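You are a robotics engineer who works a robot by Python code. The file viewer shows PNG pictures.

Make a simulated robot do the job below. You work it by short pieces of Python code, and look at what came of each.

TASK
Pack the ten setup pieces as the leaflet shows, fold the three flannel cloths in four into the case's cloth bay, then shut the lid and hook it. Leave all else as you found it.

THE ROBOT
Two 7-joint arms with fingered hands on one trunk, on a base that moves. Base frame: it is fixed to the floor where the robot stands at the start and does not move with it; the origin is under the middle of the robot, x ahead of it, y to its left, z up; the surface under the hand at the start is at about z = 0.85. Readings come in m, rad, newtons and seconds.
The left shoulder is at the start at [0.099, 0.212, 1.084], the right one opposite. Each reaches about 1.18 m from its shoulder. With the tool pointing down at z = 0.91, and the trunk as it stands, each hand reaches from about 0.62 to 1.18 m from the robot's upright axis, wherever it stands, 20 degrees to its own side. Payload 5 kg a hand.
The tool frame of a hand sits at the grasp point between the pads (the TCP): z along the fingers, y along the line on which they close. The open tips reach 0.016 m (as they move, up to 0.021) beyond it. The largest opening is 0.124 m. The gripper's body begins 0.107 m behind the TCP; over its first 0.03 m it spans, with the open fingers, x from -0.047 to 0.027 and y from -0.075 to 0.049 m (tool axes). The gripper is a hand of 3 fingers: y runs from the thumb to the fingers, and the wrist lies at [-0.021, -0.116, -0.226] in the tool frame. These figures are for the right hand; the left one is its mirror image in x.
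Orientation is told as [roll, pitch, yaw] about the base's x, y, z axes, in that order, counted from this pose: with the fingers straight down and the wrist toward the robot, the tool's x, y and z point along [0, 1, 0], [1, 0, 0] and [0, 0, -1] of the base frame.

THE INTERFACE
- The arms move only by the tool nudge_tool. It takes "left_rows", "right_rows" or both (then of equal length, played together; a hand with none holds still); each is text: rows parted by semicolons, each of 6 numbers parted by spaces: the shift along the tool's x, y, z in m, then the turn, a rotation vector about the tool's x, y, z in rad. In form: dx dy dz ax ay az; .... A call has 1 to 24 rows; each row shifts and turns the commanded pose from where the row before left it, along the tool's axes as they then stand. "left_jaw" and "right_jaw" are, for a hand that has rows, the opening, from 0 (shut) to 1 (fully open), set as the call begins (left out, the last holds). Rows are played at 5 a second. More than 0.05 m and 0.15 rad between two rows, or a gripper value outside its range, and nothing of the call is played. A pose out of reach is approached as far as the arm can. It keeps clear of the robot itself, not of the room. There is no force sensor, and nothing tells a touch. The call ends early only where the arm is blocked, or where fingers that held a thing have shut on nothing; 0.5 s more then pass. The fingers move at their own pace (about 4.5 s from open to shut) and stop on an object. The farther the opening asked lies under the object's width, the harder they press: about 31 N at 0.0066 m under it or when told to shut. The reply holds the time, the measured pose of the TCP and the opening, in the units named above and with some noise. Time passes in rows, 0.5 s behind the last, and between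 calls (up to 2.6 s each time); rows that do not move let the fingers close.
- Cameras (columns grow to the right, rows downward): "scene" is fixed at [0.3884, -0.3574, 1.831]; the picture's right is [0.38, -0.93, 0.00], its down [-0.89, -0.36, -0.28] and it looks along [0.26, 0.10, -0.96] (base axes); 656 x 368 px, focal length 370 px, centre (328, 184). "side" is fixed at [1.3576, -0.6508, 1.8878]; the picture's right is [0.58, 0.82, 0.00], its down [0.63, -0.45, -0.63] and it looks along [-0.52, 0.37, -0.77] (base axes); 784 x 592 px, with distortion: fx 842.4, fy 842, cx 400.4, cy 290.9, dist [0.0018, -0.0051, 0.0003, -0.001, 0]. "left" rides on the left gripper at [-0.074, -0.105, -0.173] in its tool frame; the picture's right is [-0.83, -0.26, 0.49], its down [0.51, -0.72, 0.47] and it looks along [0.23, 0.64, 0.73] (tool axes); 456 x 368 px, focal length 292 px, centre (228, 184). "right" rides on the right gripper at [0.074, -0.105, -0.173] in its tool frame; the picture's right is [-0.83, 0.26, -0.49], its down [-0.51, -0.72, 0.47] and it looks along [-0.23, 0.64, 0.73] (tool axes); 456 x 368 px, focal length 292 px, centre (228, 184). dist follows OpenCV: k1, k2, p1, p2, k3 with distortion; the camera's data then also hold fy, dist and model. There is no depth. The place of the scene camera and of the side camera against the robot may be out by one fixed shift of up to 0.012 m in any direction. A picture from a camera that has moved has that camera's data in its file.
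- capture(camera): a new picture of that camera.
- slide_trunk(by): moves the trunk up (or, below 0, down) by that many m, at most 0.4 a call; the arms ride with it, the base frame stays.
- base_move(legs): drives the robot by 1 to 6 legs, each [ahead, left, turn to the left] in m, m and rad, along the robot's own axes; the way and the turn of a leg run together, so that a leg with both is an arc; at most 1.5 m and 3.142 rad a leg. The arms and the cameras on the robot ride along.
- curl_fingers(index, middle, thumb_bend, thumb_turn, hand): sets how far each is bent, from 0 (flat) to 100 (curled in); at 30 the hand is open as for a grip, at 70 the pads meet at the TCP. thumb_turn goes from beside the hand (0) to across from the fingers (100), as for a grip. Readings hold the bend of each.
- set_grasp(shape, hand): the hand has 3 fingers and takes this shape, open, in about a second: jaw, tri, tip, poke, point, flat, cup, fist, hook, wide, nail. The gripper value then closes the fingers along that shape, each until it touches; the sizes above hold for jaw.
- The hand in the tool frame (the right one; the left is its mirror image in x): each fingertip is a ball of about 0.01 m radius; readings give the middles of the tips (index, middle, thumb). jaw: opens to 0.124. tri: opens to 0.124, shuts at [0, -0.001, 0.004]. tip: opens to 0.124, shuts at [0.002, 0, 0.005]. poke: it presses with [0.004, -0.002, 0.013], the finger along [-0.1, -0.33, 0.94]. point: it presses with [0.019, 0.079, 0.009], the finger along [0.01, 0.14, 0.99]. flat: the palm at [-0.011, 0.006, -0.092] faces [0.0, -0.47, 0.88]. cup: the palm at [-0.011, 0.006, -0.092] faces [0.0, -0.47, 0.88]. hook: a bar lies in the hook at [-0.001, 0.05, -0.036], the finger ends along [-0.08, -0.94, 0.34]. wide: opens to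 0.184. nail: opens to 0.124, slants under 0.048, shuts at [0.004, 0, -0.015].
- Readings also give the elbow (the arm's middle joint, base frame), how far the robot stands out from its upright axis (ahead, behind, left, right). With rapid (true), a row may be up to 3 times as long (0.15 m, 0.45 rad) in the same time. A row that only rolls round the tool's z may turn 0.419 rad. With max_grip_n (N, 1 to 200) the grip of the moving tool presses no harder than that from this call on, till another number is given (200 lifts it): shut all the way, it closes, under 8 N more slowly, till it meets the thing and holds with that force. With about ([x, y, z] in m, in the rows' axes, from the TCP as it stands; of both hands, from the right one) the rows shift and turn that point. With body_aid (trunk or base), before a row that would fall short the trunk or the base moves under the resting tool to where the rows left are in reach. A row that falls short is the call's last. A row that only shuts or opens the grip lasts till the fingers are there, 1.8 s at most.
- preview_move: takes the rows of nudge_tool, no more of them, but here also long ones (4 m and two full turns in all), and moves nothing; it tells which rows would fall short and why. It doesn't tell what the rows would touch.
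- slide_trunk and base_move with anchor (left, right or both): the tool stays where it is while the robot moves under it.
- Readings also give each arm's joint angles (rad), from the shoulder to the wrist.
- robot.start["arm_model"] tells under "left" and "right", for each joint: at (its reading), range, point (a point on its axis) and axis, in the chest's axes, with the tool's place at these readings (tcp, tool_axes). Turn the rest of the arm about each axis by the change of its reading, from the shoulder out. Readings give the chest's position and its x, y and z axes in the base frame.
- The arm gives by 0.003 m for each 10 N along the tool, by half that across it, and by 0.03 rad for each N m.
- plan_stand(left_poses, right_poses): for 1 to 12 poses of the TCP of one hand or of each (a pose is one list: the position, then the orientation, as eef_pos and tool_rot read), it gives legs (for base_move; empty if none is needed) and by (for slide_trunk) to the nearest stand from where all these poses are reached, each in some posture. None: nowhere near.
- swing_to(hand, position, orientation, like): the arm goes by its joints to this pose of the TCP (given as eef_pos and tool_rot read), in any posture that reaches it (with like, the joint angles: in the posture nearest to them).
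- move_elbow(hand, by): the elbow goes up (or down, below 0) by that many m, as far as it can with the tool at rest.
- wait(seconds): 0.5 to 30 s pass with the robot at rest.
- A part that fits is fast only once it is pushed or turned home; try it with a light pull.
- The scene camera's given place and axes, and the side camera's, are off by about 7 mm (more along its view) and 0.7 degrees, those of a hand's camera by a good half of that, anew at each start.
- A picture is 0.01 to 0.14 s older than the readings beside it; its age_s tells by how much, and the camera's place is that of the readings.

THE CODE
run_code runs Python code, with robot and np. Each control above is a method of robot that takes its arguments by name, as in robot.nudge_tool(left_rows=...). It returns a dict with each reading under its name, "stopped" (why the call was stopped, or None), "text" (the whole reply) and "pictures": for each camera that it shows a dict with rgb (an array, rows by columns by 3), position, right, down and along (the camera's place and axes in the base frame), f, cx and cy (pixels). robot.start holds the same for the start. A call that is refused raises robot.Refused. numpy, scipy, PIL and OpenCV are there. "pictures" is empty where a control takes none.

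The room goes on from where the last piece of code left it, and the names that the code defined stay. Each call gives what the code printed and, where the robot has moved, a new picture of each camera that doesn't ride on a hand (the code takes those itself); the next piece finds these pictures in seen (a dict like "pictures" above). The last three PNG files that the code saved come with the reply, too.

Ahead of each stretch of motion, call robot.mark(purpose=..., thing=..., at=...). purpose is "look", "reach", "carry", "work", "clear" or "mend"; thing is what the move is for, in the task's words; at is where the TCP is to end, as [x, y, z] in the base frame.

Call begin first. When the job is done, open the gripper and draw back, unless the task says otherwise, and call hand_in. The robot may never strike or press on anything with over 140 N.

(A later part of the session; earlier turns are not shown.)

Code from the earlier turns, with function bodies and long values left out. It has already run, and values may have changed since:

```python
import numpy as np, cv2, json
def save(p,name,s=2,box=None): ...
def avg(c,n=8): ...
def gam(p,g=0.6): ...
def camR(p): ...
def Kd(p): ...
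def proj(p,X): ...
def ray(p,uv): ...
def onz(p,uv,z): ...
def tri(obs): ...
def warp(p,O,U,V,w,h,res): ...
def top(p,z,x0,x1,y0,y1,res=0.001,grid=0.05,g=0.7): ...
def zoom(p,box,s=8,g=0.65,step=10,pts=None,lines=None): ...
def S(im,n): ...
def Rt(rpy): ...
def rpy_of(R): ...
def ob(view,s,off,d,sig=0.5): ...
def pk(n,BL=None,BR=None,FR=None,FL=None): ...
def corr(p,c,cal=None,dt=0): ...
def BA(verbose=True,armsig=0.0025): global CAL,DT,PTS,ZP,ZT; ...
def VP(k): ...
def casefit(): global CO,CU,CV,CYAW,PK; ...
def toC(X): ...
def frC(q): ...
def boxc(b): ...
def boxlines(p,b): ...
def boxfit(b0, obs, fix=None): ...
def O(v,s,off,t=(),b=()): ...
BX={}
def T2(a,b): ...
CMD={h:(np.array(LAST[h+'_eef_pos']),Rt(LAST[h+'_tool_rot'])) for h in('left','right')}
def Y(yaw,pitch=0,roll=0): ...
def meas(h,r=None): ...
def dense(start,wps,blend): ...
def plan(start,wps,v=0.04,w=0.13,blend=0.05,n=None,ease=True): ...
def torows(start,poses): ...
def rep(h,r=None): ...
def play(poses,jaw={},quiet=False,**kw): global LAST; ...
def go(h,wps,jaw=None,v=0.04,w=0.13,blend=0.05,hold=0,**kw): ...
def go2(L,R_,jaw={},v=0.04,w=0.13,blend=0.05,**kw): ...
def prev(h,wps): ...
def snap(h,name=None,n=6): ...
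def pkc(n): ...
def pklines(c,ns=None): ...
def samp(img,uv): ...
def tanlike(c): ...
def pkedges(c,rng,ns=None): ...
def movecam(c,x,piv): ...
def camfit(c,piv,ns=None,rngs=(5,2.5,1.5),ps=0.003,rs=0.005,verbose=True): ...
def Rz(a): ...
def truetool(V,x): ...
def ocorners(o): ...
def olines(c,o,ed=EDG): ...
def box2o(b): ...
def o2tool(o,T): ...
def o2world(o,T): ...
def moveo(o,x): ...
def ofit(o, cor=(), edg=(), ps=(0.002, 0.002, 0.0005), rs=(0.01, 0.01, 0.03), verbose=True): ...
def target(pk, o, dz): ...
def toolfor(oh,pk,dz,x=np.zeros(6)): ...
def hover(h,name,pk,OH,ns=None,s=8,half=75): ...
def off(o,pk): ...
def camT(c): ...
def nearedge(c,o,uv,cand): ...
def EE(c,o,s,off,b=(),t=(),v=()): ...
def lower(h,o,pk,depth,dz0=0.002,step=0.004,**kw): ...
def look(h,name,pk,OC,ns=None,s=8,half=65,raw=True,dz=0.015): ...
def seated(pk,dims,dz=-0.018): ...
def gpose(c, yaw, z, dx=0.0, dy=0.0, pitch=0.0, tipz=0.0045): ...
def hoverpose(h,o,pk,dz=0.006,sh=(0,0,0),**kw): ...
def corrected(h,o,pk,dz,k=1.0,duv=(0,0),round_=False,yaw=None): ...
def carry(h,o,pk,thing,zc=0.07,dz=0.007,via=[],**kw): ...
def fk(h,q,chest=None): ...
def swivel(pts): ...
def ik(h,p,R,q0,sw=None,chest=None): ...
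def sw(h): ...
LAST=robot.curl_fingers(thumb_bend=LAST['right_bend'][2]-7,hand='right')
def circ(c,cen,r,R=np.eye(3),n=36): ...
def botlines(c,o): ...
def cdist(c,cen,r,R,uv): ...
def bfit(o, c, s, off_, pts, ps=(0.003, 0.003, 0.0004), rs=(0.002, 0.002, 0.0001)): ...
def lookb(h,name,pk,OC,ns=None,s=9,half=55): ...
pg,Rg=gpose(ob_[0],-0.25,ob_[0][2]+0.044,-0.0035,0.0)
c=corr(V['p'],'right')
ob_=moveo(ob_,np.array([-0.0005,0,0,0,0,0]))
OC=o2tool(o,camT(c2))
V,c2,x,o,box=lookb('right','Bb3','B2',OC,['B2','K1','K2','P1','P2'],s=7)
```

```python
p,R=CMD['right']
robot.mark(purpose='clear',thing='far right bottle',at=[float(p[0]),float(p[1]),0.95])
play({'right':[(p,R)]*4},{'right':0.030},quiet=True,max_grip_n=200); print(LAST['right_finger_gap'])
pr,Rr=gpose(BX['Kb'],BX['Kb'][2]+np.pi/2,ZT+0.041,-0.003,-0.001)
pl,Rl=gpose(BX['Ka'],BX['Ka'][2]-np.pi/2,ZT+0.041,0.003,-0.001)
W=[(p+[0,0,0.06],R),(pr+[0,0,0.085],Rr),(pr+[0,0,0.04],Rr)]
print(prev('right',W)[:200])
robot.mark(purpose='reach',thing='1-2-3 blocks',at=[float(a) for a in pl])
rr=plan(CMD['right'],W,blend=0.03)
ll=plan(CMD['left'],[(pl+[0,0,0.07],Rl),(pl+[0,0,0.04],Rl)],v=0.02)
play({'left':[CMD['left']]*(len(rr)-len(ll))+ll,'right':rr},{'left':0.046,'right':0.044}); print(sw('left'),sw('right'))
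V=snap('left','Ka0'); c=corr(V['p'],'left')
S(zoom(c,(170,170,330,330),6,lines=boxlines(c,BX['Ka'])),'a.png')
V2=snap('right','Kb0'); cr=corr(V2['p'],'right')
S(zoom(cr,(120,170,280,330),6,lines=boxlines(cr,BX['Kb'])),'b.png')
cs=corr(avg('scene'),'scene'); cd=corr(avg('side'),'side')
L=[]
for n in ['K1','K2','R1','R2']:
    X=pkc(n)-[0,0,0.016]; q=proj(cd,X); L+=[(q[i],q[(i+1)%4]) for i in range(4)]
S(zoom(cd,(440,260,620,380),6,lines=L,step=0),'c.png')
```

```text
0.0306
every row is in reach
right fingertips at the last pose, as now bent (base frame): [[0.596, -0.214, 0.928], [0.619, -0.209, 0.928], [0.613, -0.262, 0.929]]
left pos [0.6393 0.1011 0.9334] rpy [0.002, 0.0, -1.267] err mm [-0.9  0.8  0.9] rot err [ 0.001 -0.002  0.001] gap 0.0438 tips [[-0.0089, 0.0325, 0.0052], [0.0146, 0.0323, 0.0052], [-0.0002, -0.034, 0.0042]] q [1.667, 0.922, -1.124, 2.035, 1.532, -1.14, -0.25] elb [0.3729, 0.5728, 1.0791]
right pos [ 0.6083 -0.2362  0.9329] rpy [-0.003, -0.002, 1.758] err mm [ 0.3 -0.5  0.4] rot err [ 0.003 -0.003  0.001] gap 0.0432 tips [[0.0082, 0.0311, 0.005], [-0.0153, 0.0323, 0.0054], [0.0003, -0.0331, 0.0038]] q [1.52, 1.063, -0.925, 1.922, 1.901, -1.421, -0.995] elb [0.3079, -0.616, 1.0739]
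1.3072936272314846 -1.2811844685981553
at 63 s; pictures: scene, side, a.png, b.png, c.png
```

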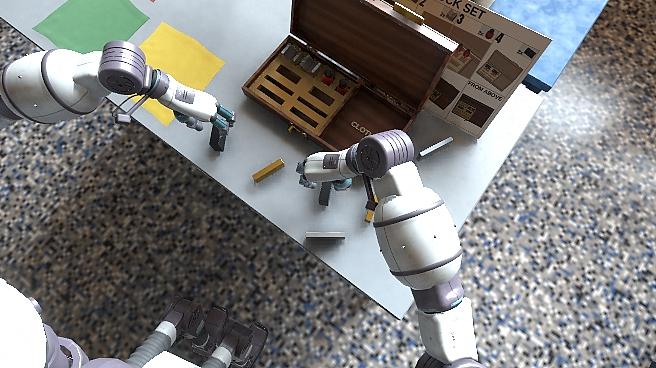

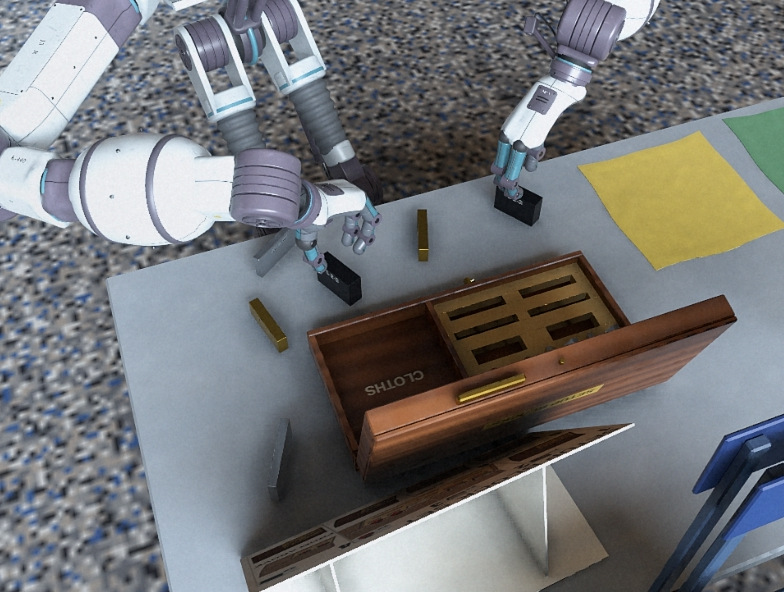

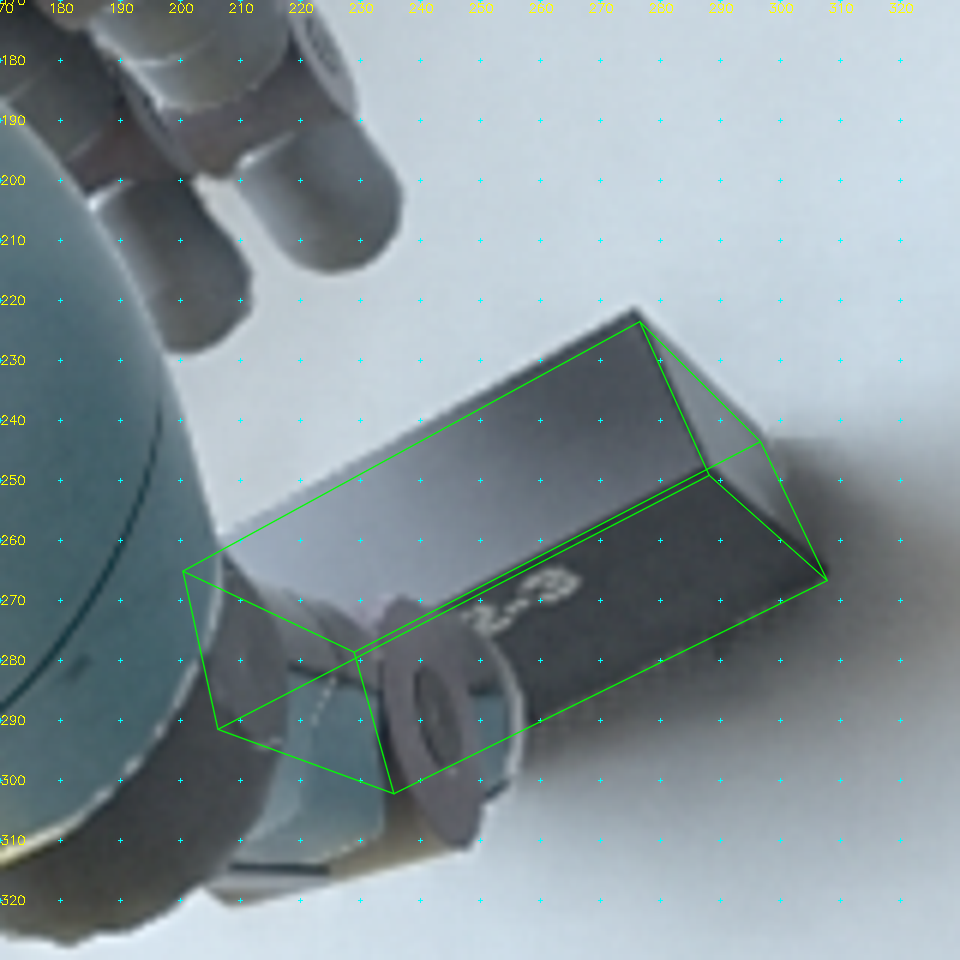

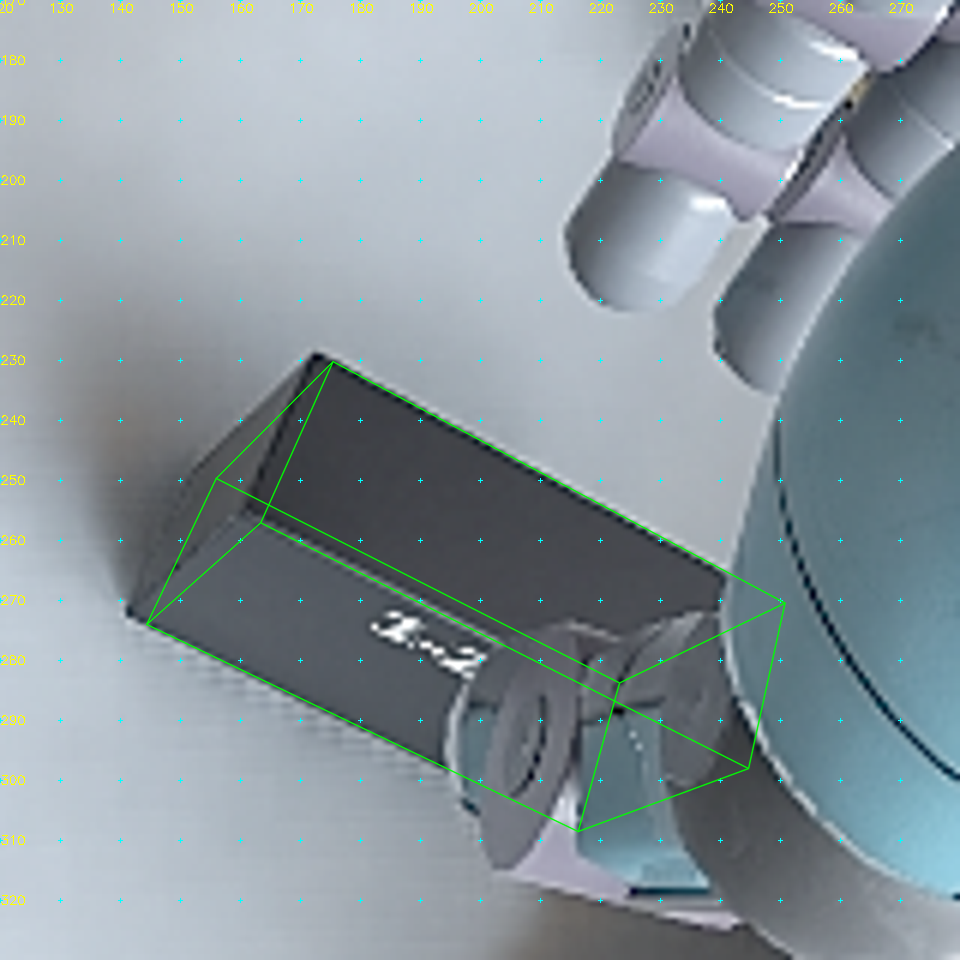

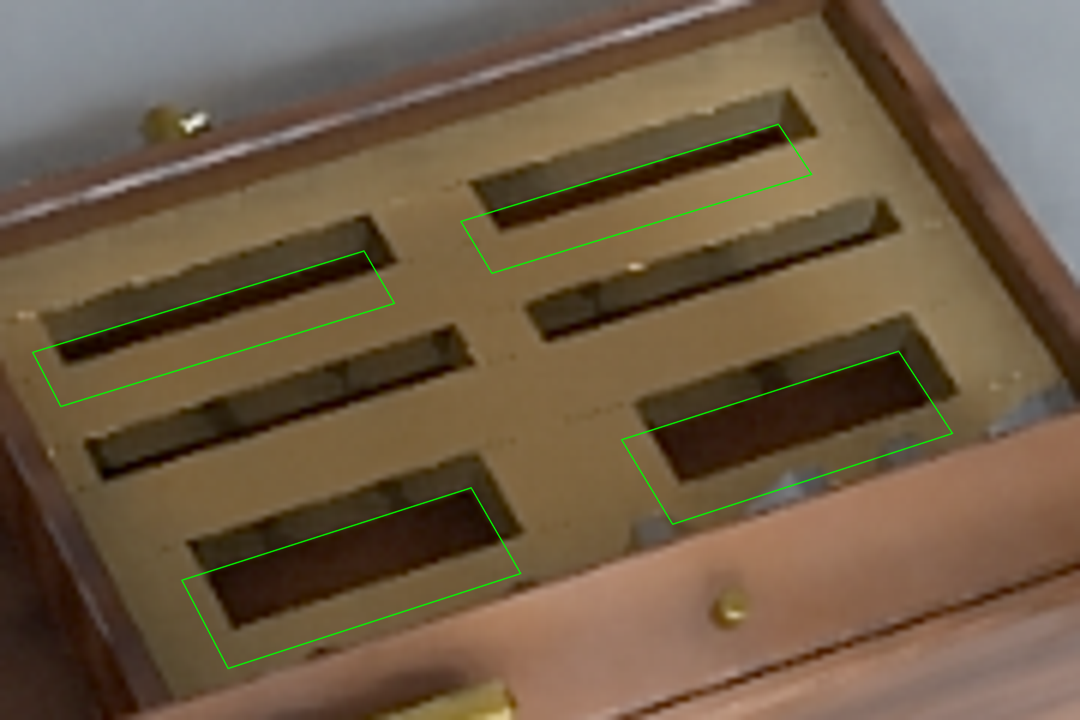

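```python
KD=(0.0755,0.0248,0.050)
oa=box2o(np.r_[BX['Ka'][:3],KD]); obb=box2o(np.r_[BX['Kb'][:3],KD])
oa=ofit(oa,O(c,6,(170,170),[(636,306),(705,465)],[(829,574)]),EE(c,oa,6,(170,170),t=[(220,535),(430,610)],b=[(530,724)]),ps=(.003,.003,.001),rs=(.004,.004,.03))
obb=ofit(obb,O(cr,6,(120,170),[(315,350),(243,511)],[(122,614)]),EE(cr,obb,6,(120,170),t=[(725,571),(500,642)],b=[(445,769)]),ps=(.003,.003,.001),rs=(.004,.004,.03))
def oyaw(o): return np.arctan2(o[1][1,0],o[1][0,0])
pl,Rl=gpose(oa[0],oyaw(oa)-np.pi/2,oa[0][2]+0.041,0.003,-0.001)
pr,Rr=gpose(obb[0],oyaw(obb)+np.pi/2,obb[0][2]+0.041,-0.003,-0.001)
go2([(pl+[0,0,0.02],Rl),(pl,Rl)],[(pr+[0,0,0.02],Rr),(pr,Rr)],v=0.018,blend=0.005,quiet=True)
play({h:[CMD[h]]*2 for h in CMD},{'left':0.0,'right':0.0})
V=snap('left','Ka1'); c=corr(V['p'],'left')
S(zoom(c,(170,160,330,320),6,lines=olines(c,oa)),'a.png')
V2=snap('right','Kb1'); cr=corr(V2['p'],'right')
S(zoom(cr,(120,160,280,320),6,lines=olines(cr,obb)),'b.png')
```

```text
ofit d mm [-0.18 -1.19  0.52] rot [0.003  0.0021 0.0025] res px [-0.1  0.   0.5  0.1 -0.3 -0.1 -0.4 -0.1  0.1]
ofit d mm [-2.85 -0.67  0.06] rot [-0.0011  0.002  -0.0031] res px [ 0.  -0.  -0.4 -0.1  0.9  0.1 -0.1  0.   0.1]
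left pos [0.6387 0.0993 0.8943] rpy [0.0, -0.002, -1.267] err mm [-1.4  0.2  1.2] rot err [-0.002 -0.001 -0.002] gap 0.0171 tips [[-0.0078, 0.0185, 0.0053], [0.0158, 0.0205, 0.0053], [-0.0002, -0.02, 0.0038]] q [1.611, 0.918, -1.141, 2.023, 1.487, -1.094, -0.274] elb [0.3661, 0.572, 1.0619]
right pos [ 0.6045 -0.2372  0.8925] rpy [-0.003, -0.004, 1.758] err mm [-0.6 -0.8 -0.1] rot err [ 0.004 -0.002  0.004] gap 0.0195 tips [[0.0079, 0.0182, 0.0048], [-0.0152, 0.0195, 0.0049], [-0.0006, -0.0209, 0.0031]] q [1.475, 1.07, -0.958, 1.918, 1.869, -1.365, -1.038] elb [0.299, -0.617, 1.065]
at 66 s; pictures: scene, side, a.png, b.png
```

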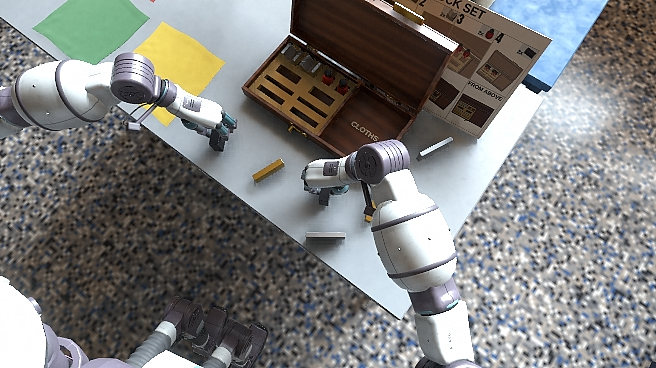

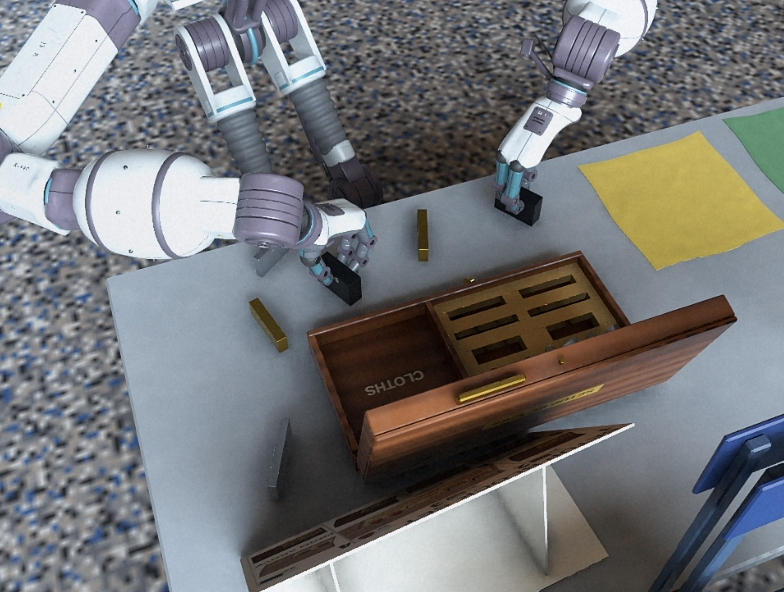

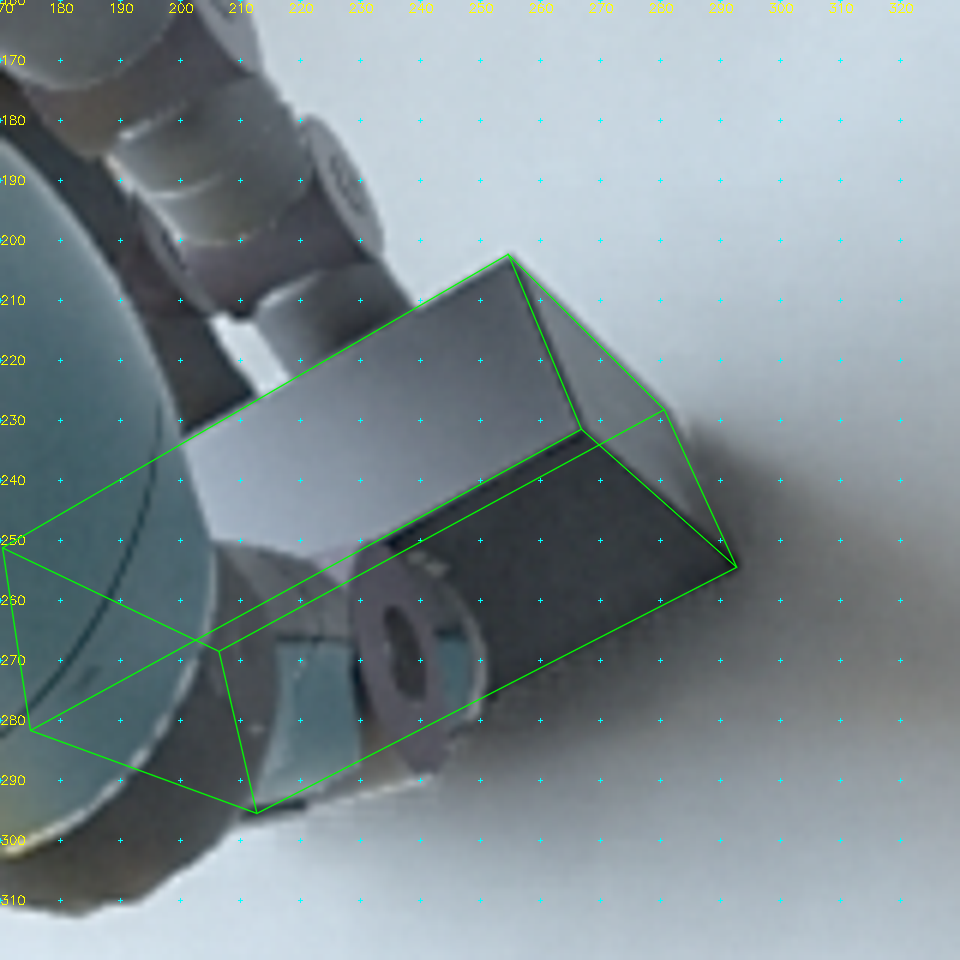

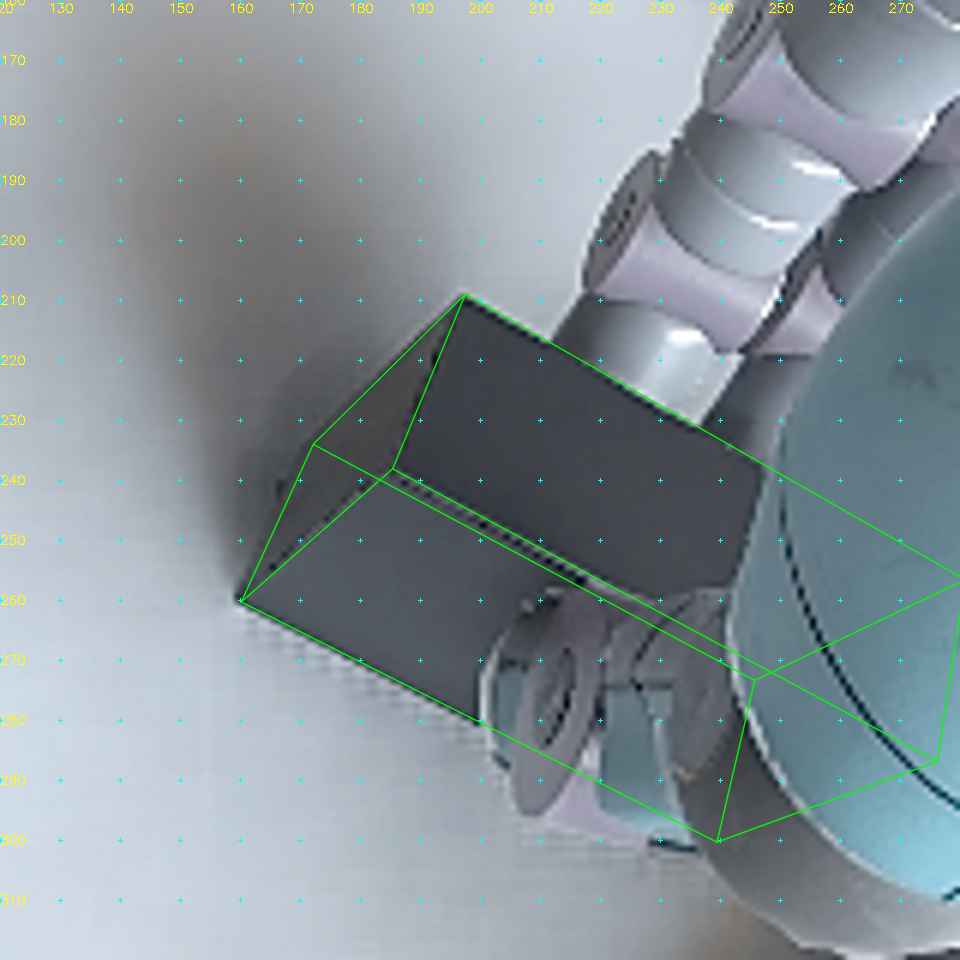

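```python
OCa=o2tool(oa,camT(c)); OCb=o2tool(obb,camT(cr))
if carry('left',oa,'K1','left 1-2-3 block',zc=0.05,dz=0.007):
    V,c2,x,o,box=look('left','Ka2','K1',OCa,['K1','K2','P1','P2','R1','R2'],s=6,half=80,raw=False)
    cd=corr(avg('side'),'side'); cd,_,_=camfit(cd,frC([0,0.1,ZP]),['R1','R2','P1','P2','K2'],rs=0.0001)
    S(zoom(cd,(520,260,630,350),9,lines=olines(cd,o),step=0),'c.png')
```

```text
to [ 0.8914 -0.0049  0.9271] [ 0.001 -0.003 -0.249]
left pos [ 0.8913 -0.0038  0.9274] rpy [0.003, 0.002, -0.253] err mm [-0.1  1.1  0.3] rot err [ 0.003  0.005 -0.004] gap 0.0168 tips [[-0.0069, 0.0196, 0.0049], [0.0144, 0.0192, 0.0046], [0.0004, -0.0203, 0.0042]] q [1.81, 0.445, -1.23, 1.492, 0.859, -1.272, 0.749] elb [0.5111, 0.3871, 1.082]
camfit n 458 inl 450 med 0.12 shift mm [ 0.89 -0.25 -0.81] rot [ 0.0008 -0.0005  0.0005] bias -0.43 sd [0.13 0.07 0.15 1.28 2.79 0.44]
box (167, 176, 327, 336)
offset from pocket (u,v,z) mm [1.65 3.49 5.13] yaw deg -0.07 tilt (u,v) deg [ 0.36 -0.26]
camfit n 229 inl 226 med 0.06 shift mm [ 0.66 -0.69  1.14] rot [-0.  0. -0.] bias -0.12 sd [0.69 0.72 1.3  0.1  0.1  0.1 ]
at 69 s; pictures: scene, side, b.png, c.png
```

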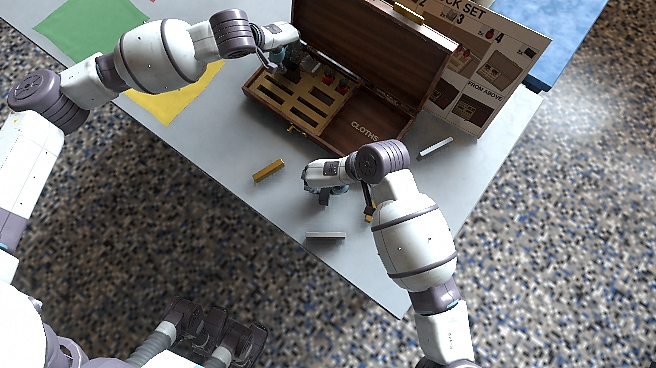

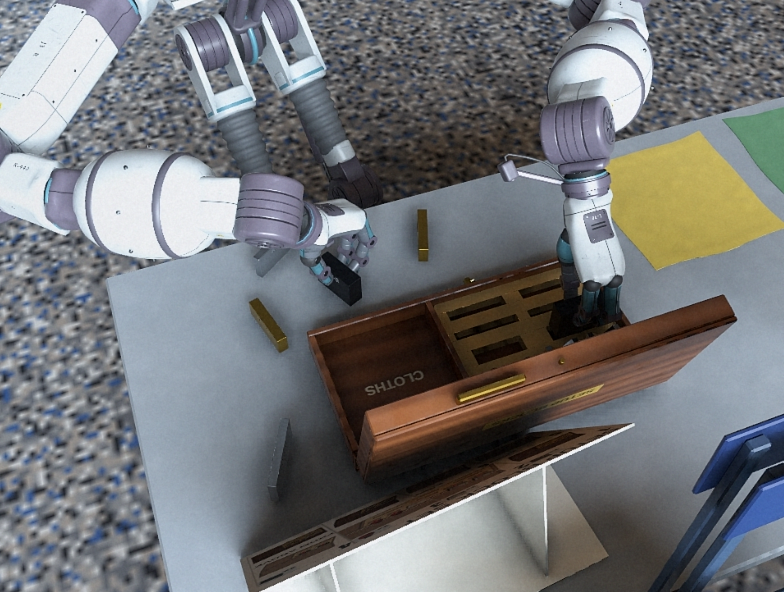

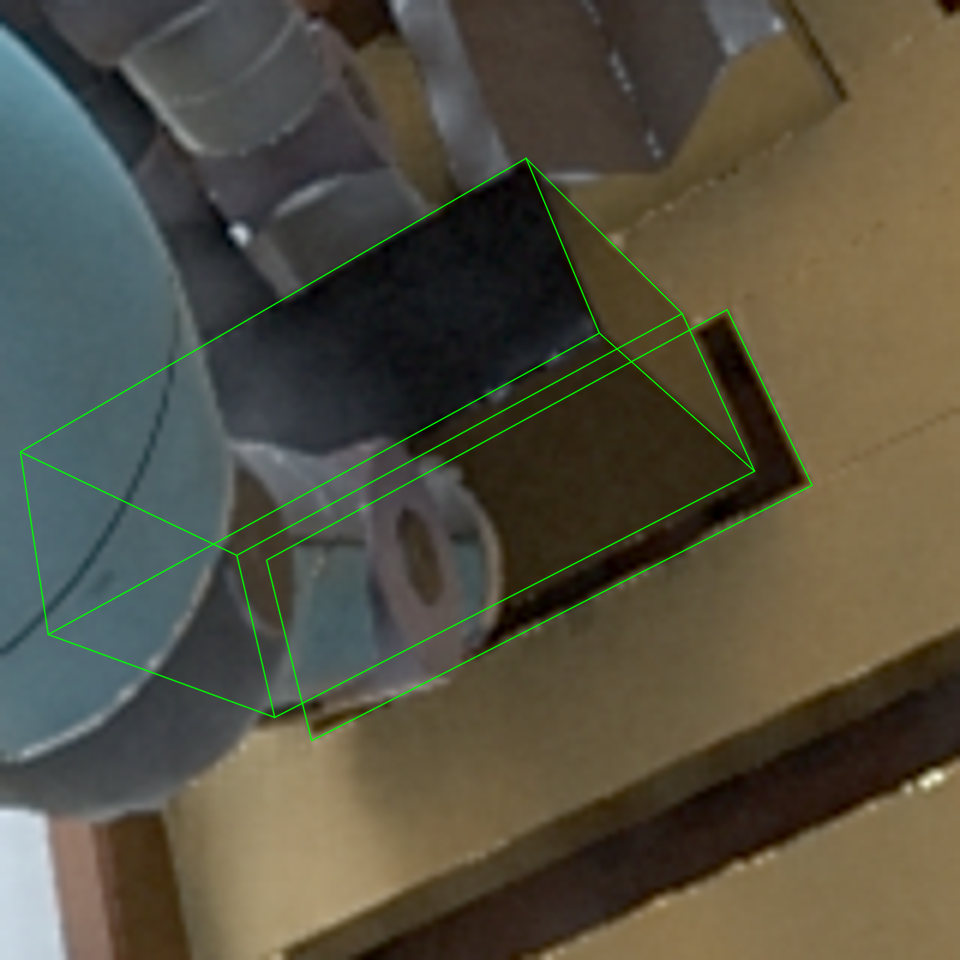

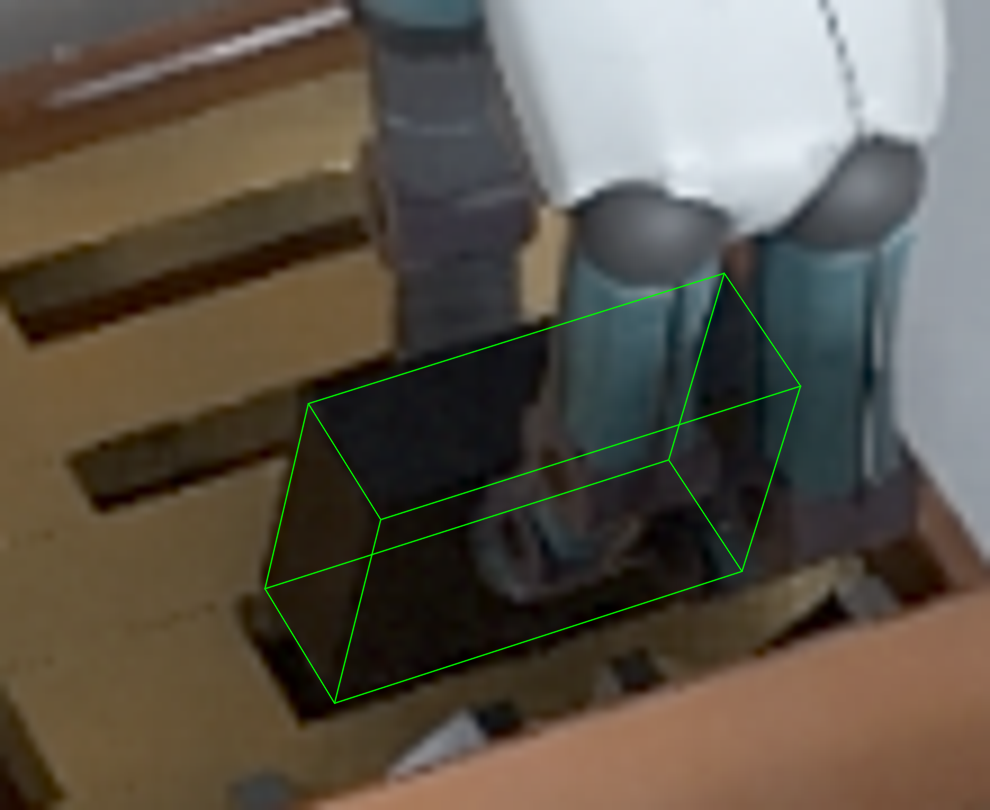

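```python
o=ofit(o,O(c2,6,box[:2],[(527,159),(600,334)],[(758,476)])+O(cd,9,(520,260),[(308,402)],[(265,585)]),EE(c2,o,6,box[:2],b=[(696,331),(505,606),(630,541)],t=[(300,289)]),ps=(.002,.002,.0007)); off(o,'K1')
OCa=o2tool(o,camT(c2))
lower('left',o,'K1',0.013,k=0.7,step=0.005)
V,c2,x,o,box=look('left','Ka3','K1',OCa,['K2','P1','P2','R1','R2'],s=5,half=80,raw=False)
```

```text
ofit d mm [-0.73 -0.12 -0.14] rot [-0.0008  0.0123 -0.0043] res px [ 0.2  0.  -0.1 -0.  -0.  -0.1 -0.1 -0.1 -0.4 -0.1 -0.5 -0.3 -0.1 -0.3]
offset from pocket (u,v,z) mm [0.97 3.19 4.99] yaw deg -0.32 tilt (u,v) deg [ 1.03 -0.04]
left pos [ 0.8888 -0.0068  0.909 ] rpy [0.002, -0.012, -0.246] err mm [-0.4  0.8 -0.1] rot err [ 0.002  0.004 -0.001] gap 0.0168 tips [[-0.0069, 0.0196, 0.0049], [0.0156, 0.0189, 0.0046], [0.0004, -0.0203, 0.0042]] q [1.782, 0.447, -1.236, 1.504, 0.82, -1.253, 0.773] elb [0.5081, 0.387, 1.0701]
camfit n 475 inl 461 med 0.13 shift mm [ 0.49 -0.51 -1.1 ] rot [ 0.0034 -0.0002  0.0013] bias -0.46 sd [0.08 0.05 0.16 1.32 2.52 0.46]
box (168, 177, 328, 337)
offset from pocket (u,v,z) mm [ -0.58  -0.73 -13.34] yaw deg 0.15 tilt (u,v) deg [ 0.32 -0.04]
at 71 s; pictures: scene, side, b.png
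```

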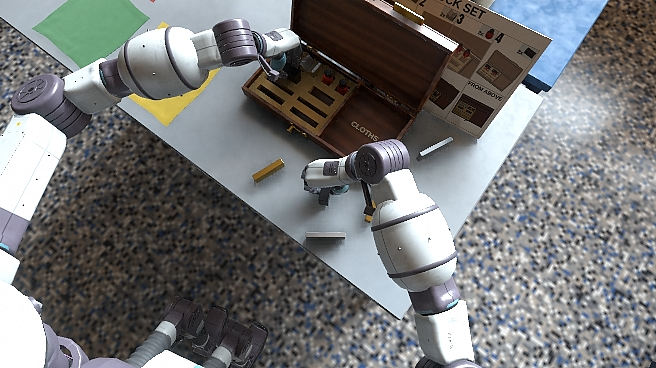

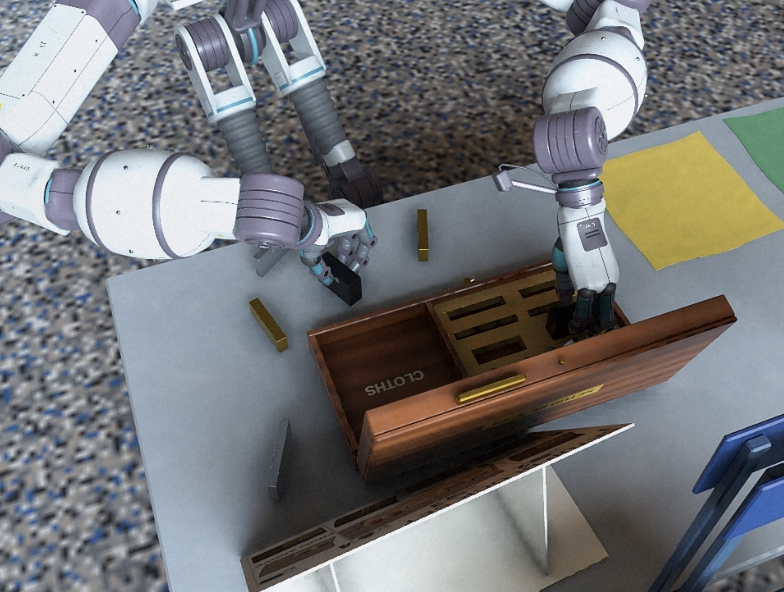

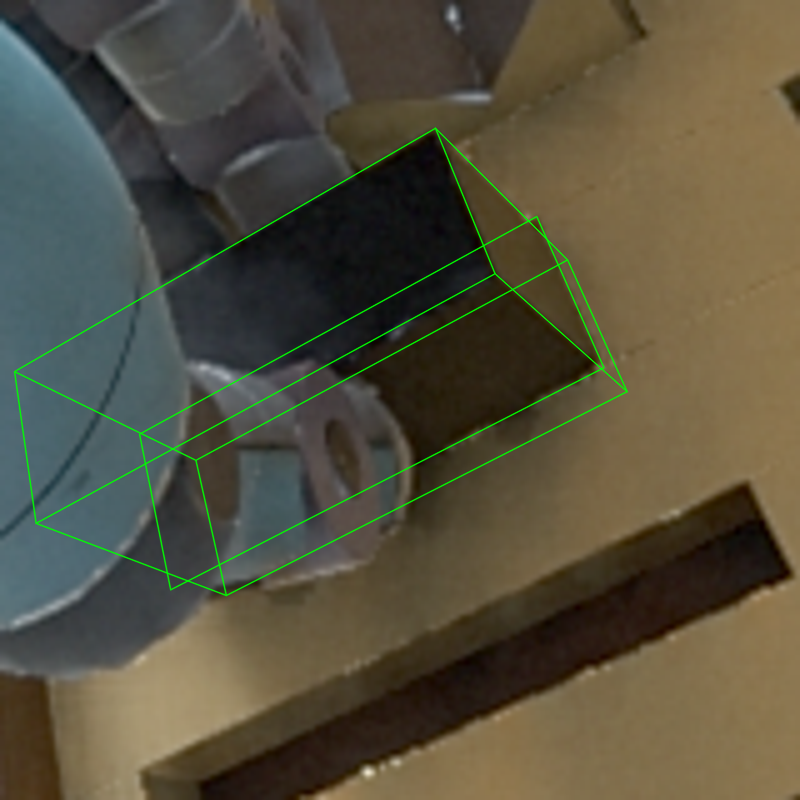

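```python
p,R=CMD['left']
robot.mark(purpose='clear',thing='left 1-2-3 block',at=[0.78,0.45,1.12])
play({'left':[(p-[0,0,0.001],R)]*4},{'left':0.031},quiet=True); print(LAST['left_finger_gap'])
WL=[(p+[0,0,0.08],R),((0.78,0.45,1.12),Y(0.5))]; print(prev('left',WL)[:200])
pr,Rr=corrected('right',obb,'K2',0.006,duv=(-0.001,0)); p0,R0_=CMD['right']; print(pr,rpy_of(Rr))
WR=[(np.r_[p0[:2],0.965],R0_),(np.r_[pr[:2],0.965],Rr),(pr,Rr)]
ll=plan(CMD['left'],WL,blend=0.04); rr=plan(CMD['right'],WR,blend=0.035); print(len(ll),len(rr))
robot.mark(purpose='carry',thing='right 1-2-3 block',at=[float(pr[0]),float(pr[1]),float(pr[2]-0.02)])
if play({'left':ll,'right':[CMD['right']]*1+rr}):
    V,c2,x,o,box=look('right','Kb2','K2',OCb,['K2','P1','P2','R1','R2'],s=6,half=80,raw=False)
    cd=corr(avg('side'),'side'); cd,_,_=camfit(cd,frC([0,0.1,ZP]),['R1','R2','P1','P2'],rs=0.0001)
    S(zoom(cd,(450,280,560,370),9,lines=olines(cd,o),step=0),'c.png')
    Vl=snap('left','cloths0'); S(zoom(Vl['p'],(0,0,456,368),2,g=0.9,step=0),'a.png')
```

```text
0.0327
every row is in reach
left fingertips at the last pose, as now bent (base frame): [[0.805, 0.455, 1.116], [0.794, 0.477, 1.117], [0.755, 0.437, 1.118]]
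[ 0.86237995 -0.11545919  0.92608213] [-0.00220632 -0.00066893 -0.24933594]
15 20
left pos [0.7793 0.4505 1.1208] rpy [0.0, 0.0, 0.503] err mm [-0.7  0.5  0.8] rot err [ 0.    -0.     0.003] gap 0.0327 tips [[-0.0081, 0.0251, 0.0053], [0.0156, 0.0251, 0.0053], [-0.0006, -0.0275, 0.0029]] q [1.93, 1.114, -1.03, 1.772, 0.995, -1.648, 0.998] elb [0.318, 0.627, 1.176]
right pos [ 0.8622 -0.1167  0.9255] rpy [-0.005, 0.002, -0.246] err mm [-0.2 -1.2 -0.6] rot err [-0.002  0.003  0.003] gap 0.0183 tips [[0.0088, 0.018, 0.0043], [-0.0157, 0.018, 0.0053], [-0.0005, -0.0203, 0.0032]] q [1.719, 0.578, -1.133, 1.66, 0.667, -1.566, 1.147] elb [0.474, -0.4461, 1.0569]
camfit n 346 inl 339 med 0.1 shift mm [1.62 1.06 0.25] rot [ 0.0009  0.0049 -0.0001] bias -0.22 sd [0.27 0.13 0.21 2.57 5.91 0.62]
box (124, 182, 284, 342)
offset from pocket (u,v,z) mm [ 1.48 -1.87  5.6 ] yaw deg -0.05 tilt (u,v) deg [0.71 0.06]
camfit n 111 inl 109 med 0.09 shift mm [ 0.38 -0.71  0.86] rot [-0.  0. -0.] bias -0.14 sd [0.84 0.97 1.56 0.1  0.1  0.1 ]
at 78 s; pictures: scene, side, b.png, c.png, a.png
```

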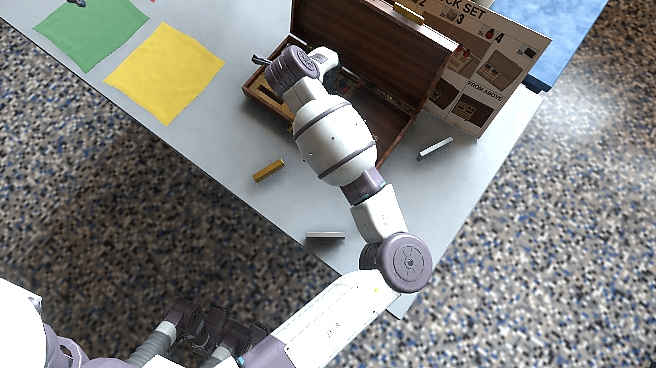

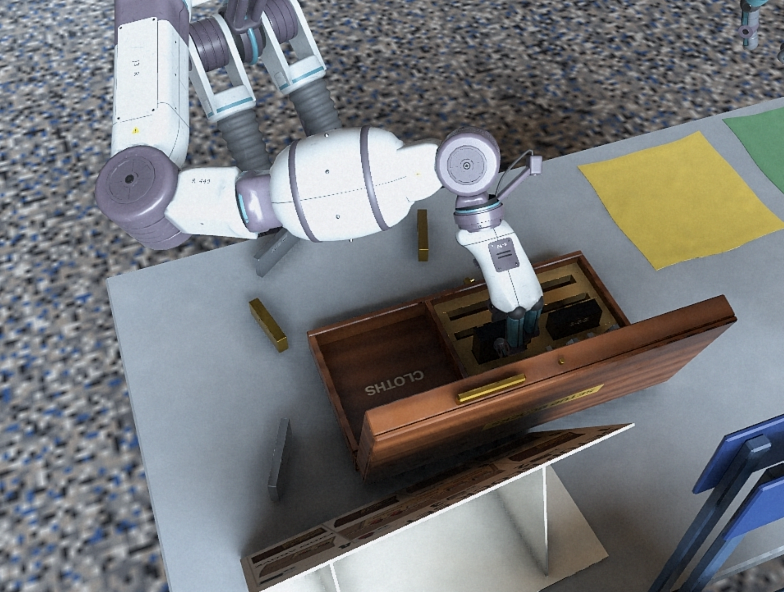

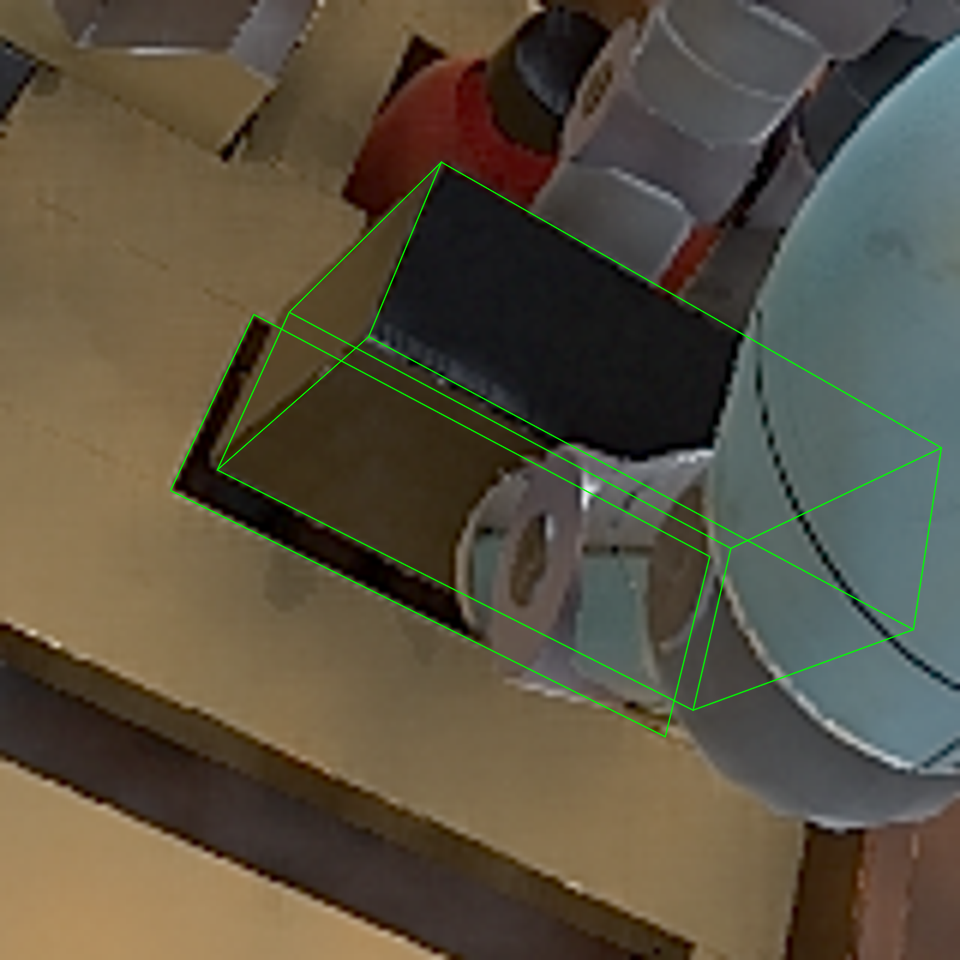

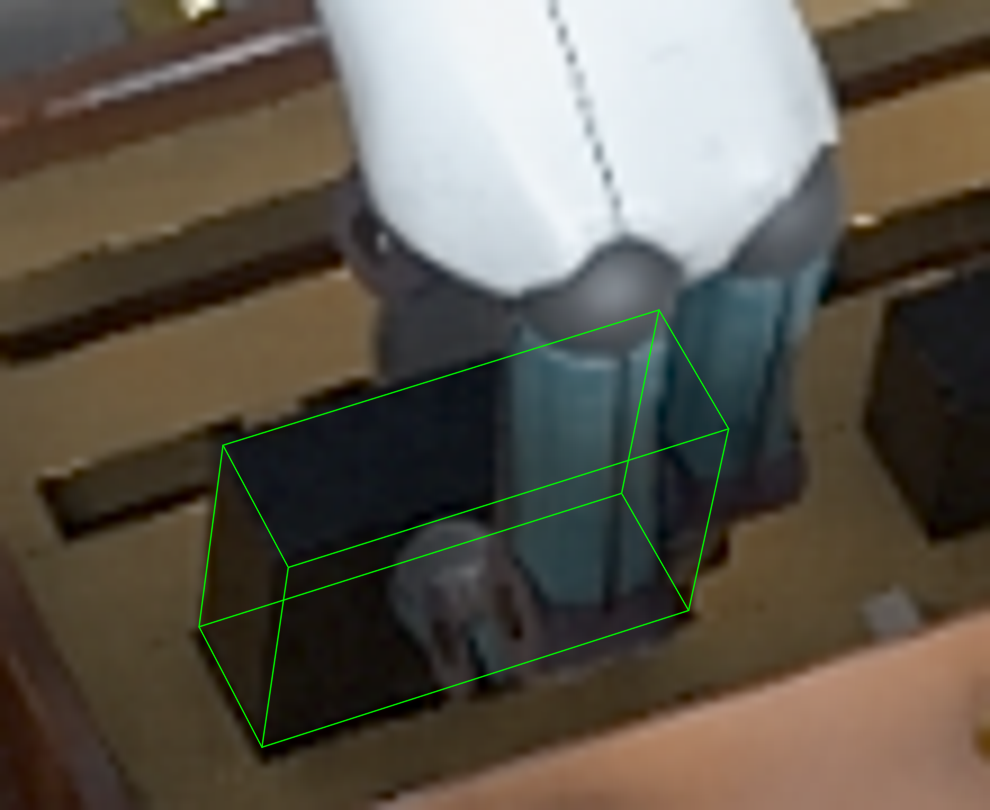

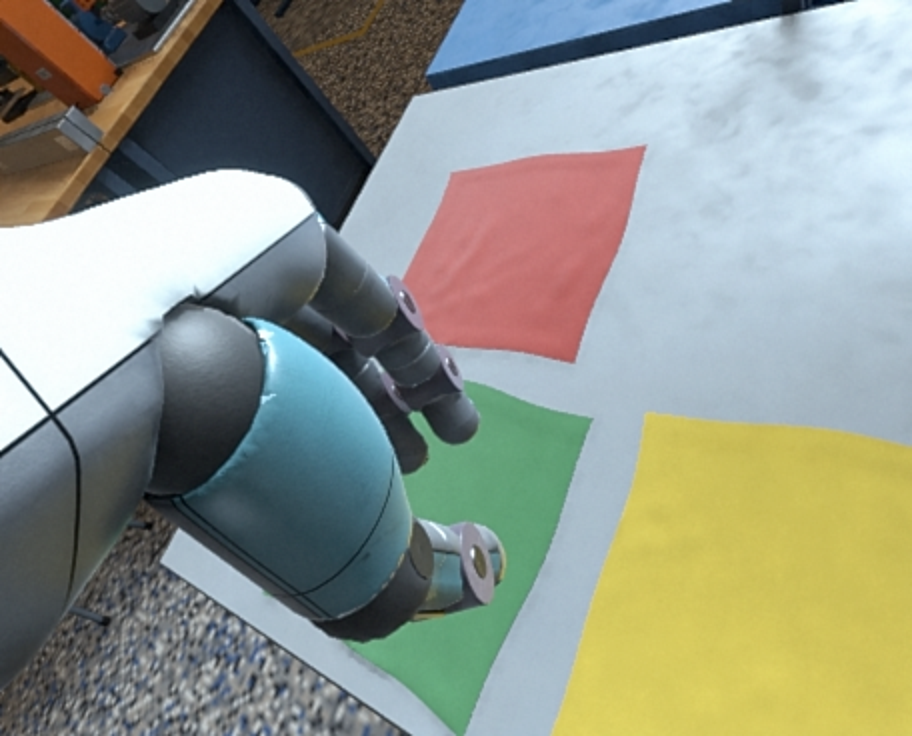

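```python
o=ofit(o,O(c2,6,box[:2],[(441,161),(369,336)],[(211,466)])+O(cd,9,(450,280),[(222,445)],[]),EE(c2,o,6,box[:2],b=[(271,327),(455,591),(330,529)],t=[(700,311)]),ps=(.002,.002,.0007)); off(o,'K2')
OCb=o2tool(o,camT(c2))
lower('right',o,'K2',0.013,k=0.6,step=0.005)
V,c2,x,o,box=look('right','Kb3','K2',OCb,['P1','P2','R1','R2'],s=5,half=80,raw=False)
CLS=corr(avg('scene'),'scene')
```

```text
ofit d mm [-0.    1.1   0.11] rot [ 0.0166 -0.0039  0.0026] res px [-0.  -0.1 -0.1 -0.  -0.1  0.1  0.1  0.1 -0.5  0.1 -0.2 -0. ]
offset from pocket (u,v,z) mm [ 1.21 -0.8   5.71] yaw deg 0.09 tilt (u,v) deg [ 0.73 -0.91]
right pos [ 0.8609 -0.1145  0.9067] rpy [-0.016, -0.005, -0.246] err mm [-0.3 -0.6 -0.6] rot err [-0.003  0.004  0.004] gap 0.0183 tips [[0.0083, 0.0181, 0.0037], [-0.0145, 0.0179, 0.0056], [-0.0005, -0.0203, 0.0032]] q [1.698, 0.574, -1.145, 1.66, 0.635, -1.553, 1.155] elb [0.4719, -0.444, 1.0479]
camfit n 334 inl 321 med 0.1 shift mm [1.51 1.34 0.27] rot [0.0008 0.0027 0.0006] bias -0.23 sd [0.16 0.08 0.23 2.49 5.43 0.61]
box (123, 181, 283, 341)
offset from pocket (u,v,z) mm [ -0.16   0.53 -13.03] yaw deg 0.12 tilt (u,v) deg [ 0.18 -0.39]
at 80 s; pictures: scene, side, b.png
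```

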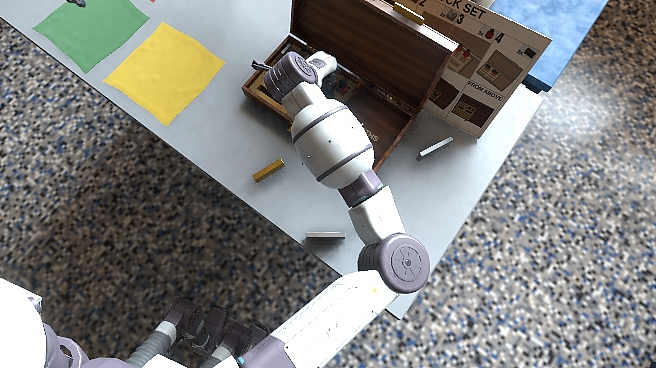

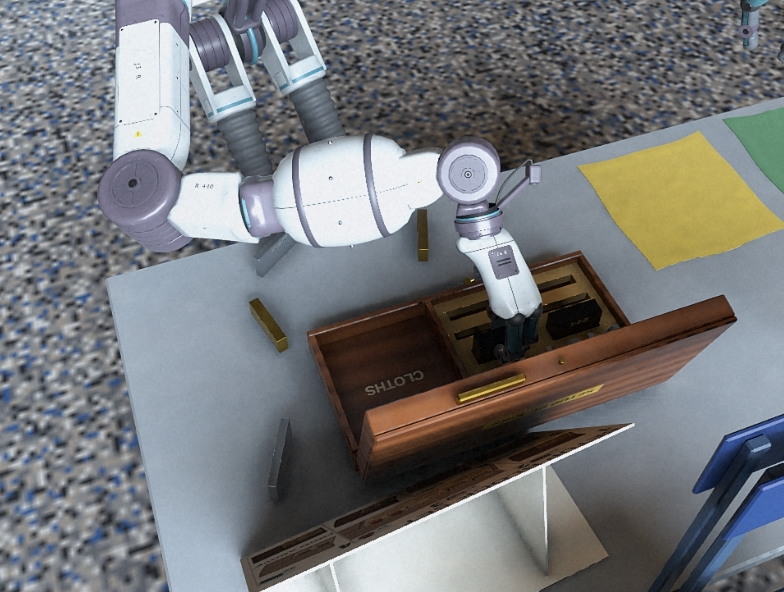

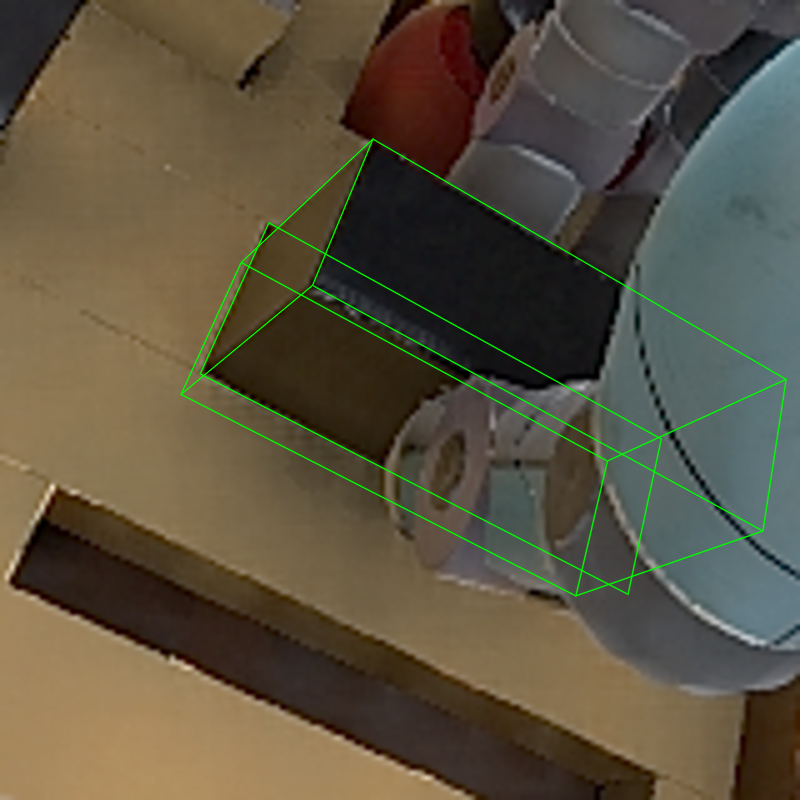

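```python
p,R=CMD['right']
robot.mark(purpose='clear',thing='right 1-2-3 block',at=[float(p[0]),float(p[1]),0.96])
play({'right':[(p-[0,0,0.001],R)]*4},{'right':0.031},quiet=True); print(LAST['right_finger_gap'])
for pitch in(0,0.05,0.1):
    pg,Rg=gpose(BX['Pa'],BX['Pa'][2]+np.pi/2,ZT+0.036,-0.003,-0.001,pitch=pitch)
    W=[(p+[0,0,0.06],R),(pg+[0.03,0,0.08],Rg),(pg+[0,0,0.035],Rg),(pg,Rg),(pg+[0.0,0,0.03],Rg)]
    print(pitch,prev('right',W)[:300])
    for dz in(0,0.035): 
        qq,e=ik('right',pg+[0,0,dz],Rg,np.array(LAST['right_joint angles']),-1.4); print(qq.round(2),e)
```

```text
0.0324
0 right hand would fall short: row 3, 5 (row 3: joint 4 at its end (1 is at the shoulder); short by 0.019 m and 0.0 rad; the last pose is in reach with the trunk moved by 0.05 m; with body_aid the robot looks for a place from which the rows are in reach)
right fingertips at the last pose, as now bent 
[ 0.47  1.32 -0.1   2.51  0.94 -1.14  0.62] 0.001497781310131626
[ 0.56  1.36 -0.09  2.51  1.05 -1.17  0.61] 0.005606649473844801
0.05 every row is in reach
right fingertips at the last pose, as now bent (base frame): [[0.516, -0.262, 0.912], [0.526, -0.284, 0.912], [0.472, -0.289, 0.916]]
[ 0.6   1.33 -0.21  2.5   0.98 -1.19  0.62] 1.0966078989468419e-06
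[ 0.69  1.36 -0.21  2.51  1.07 -1.22  0.63] 0.0008276900555396404
0.1 every row is in reach
right fingertips at the last pose, as now bent (base frame): [[0.516, -0.263, 0.91], [0.526, -0.284, 0.91], [0.472, -0.289, 0.918]]
[ 0.74  1.33 -0.34  2.48  1.02 -1.23  0.62] 9.488838693995009e-07
[ 0.84  1.36 -0.35  2.5   1.11 -1.26  0.64] 1.0003804059894056e-06
at 82 s; pictures: scene, side
```

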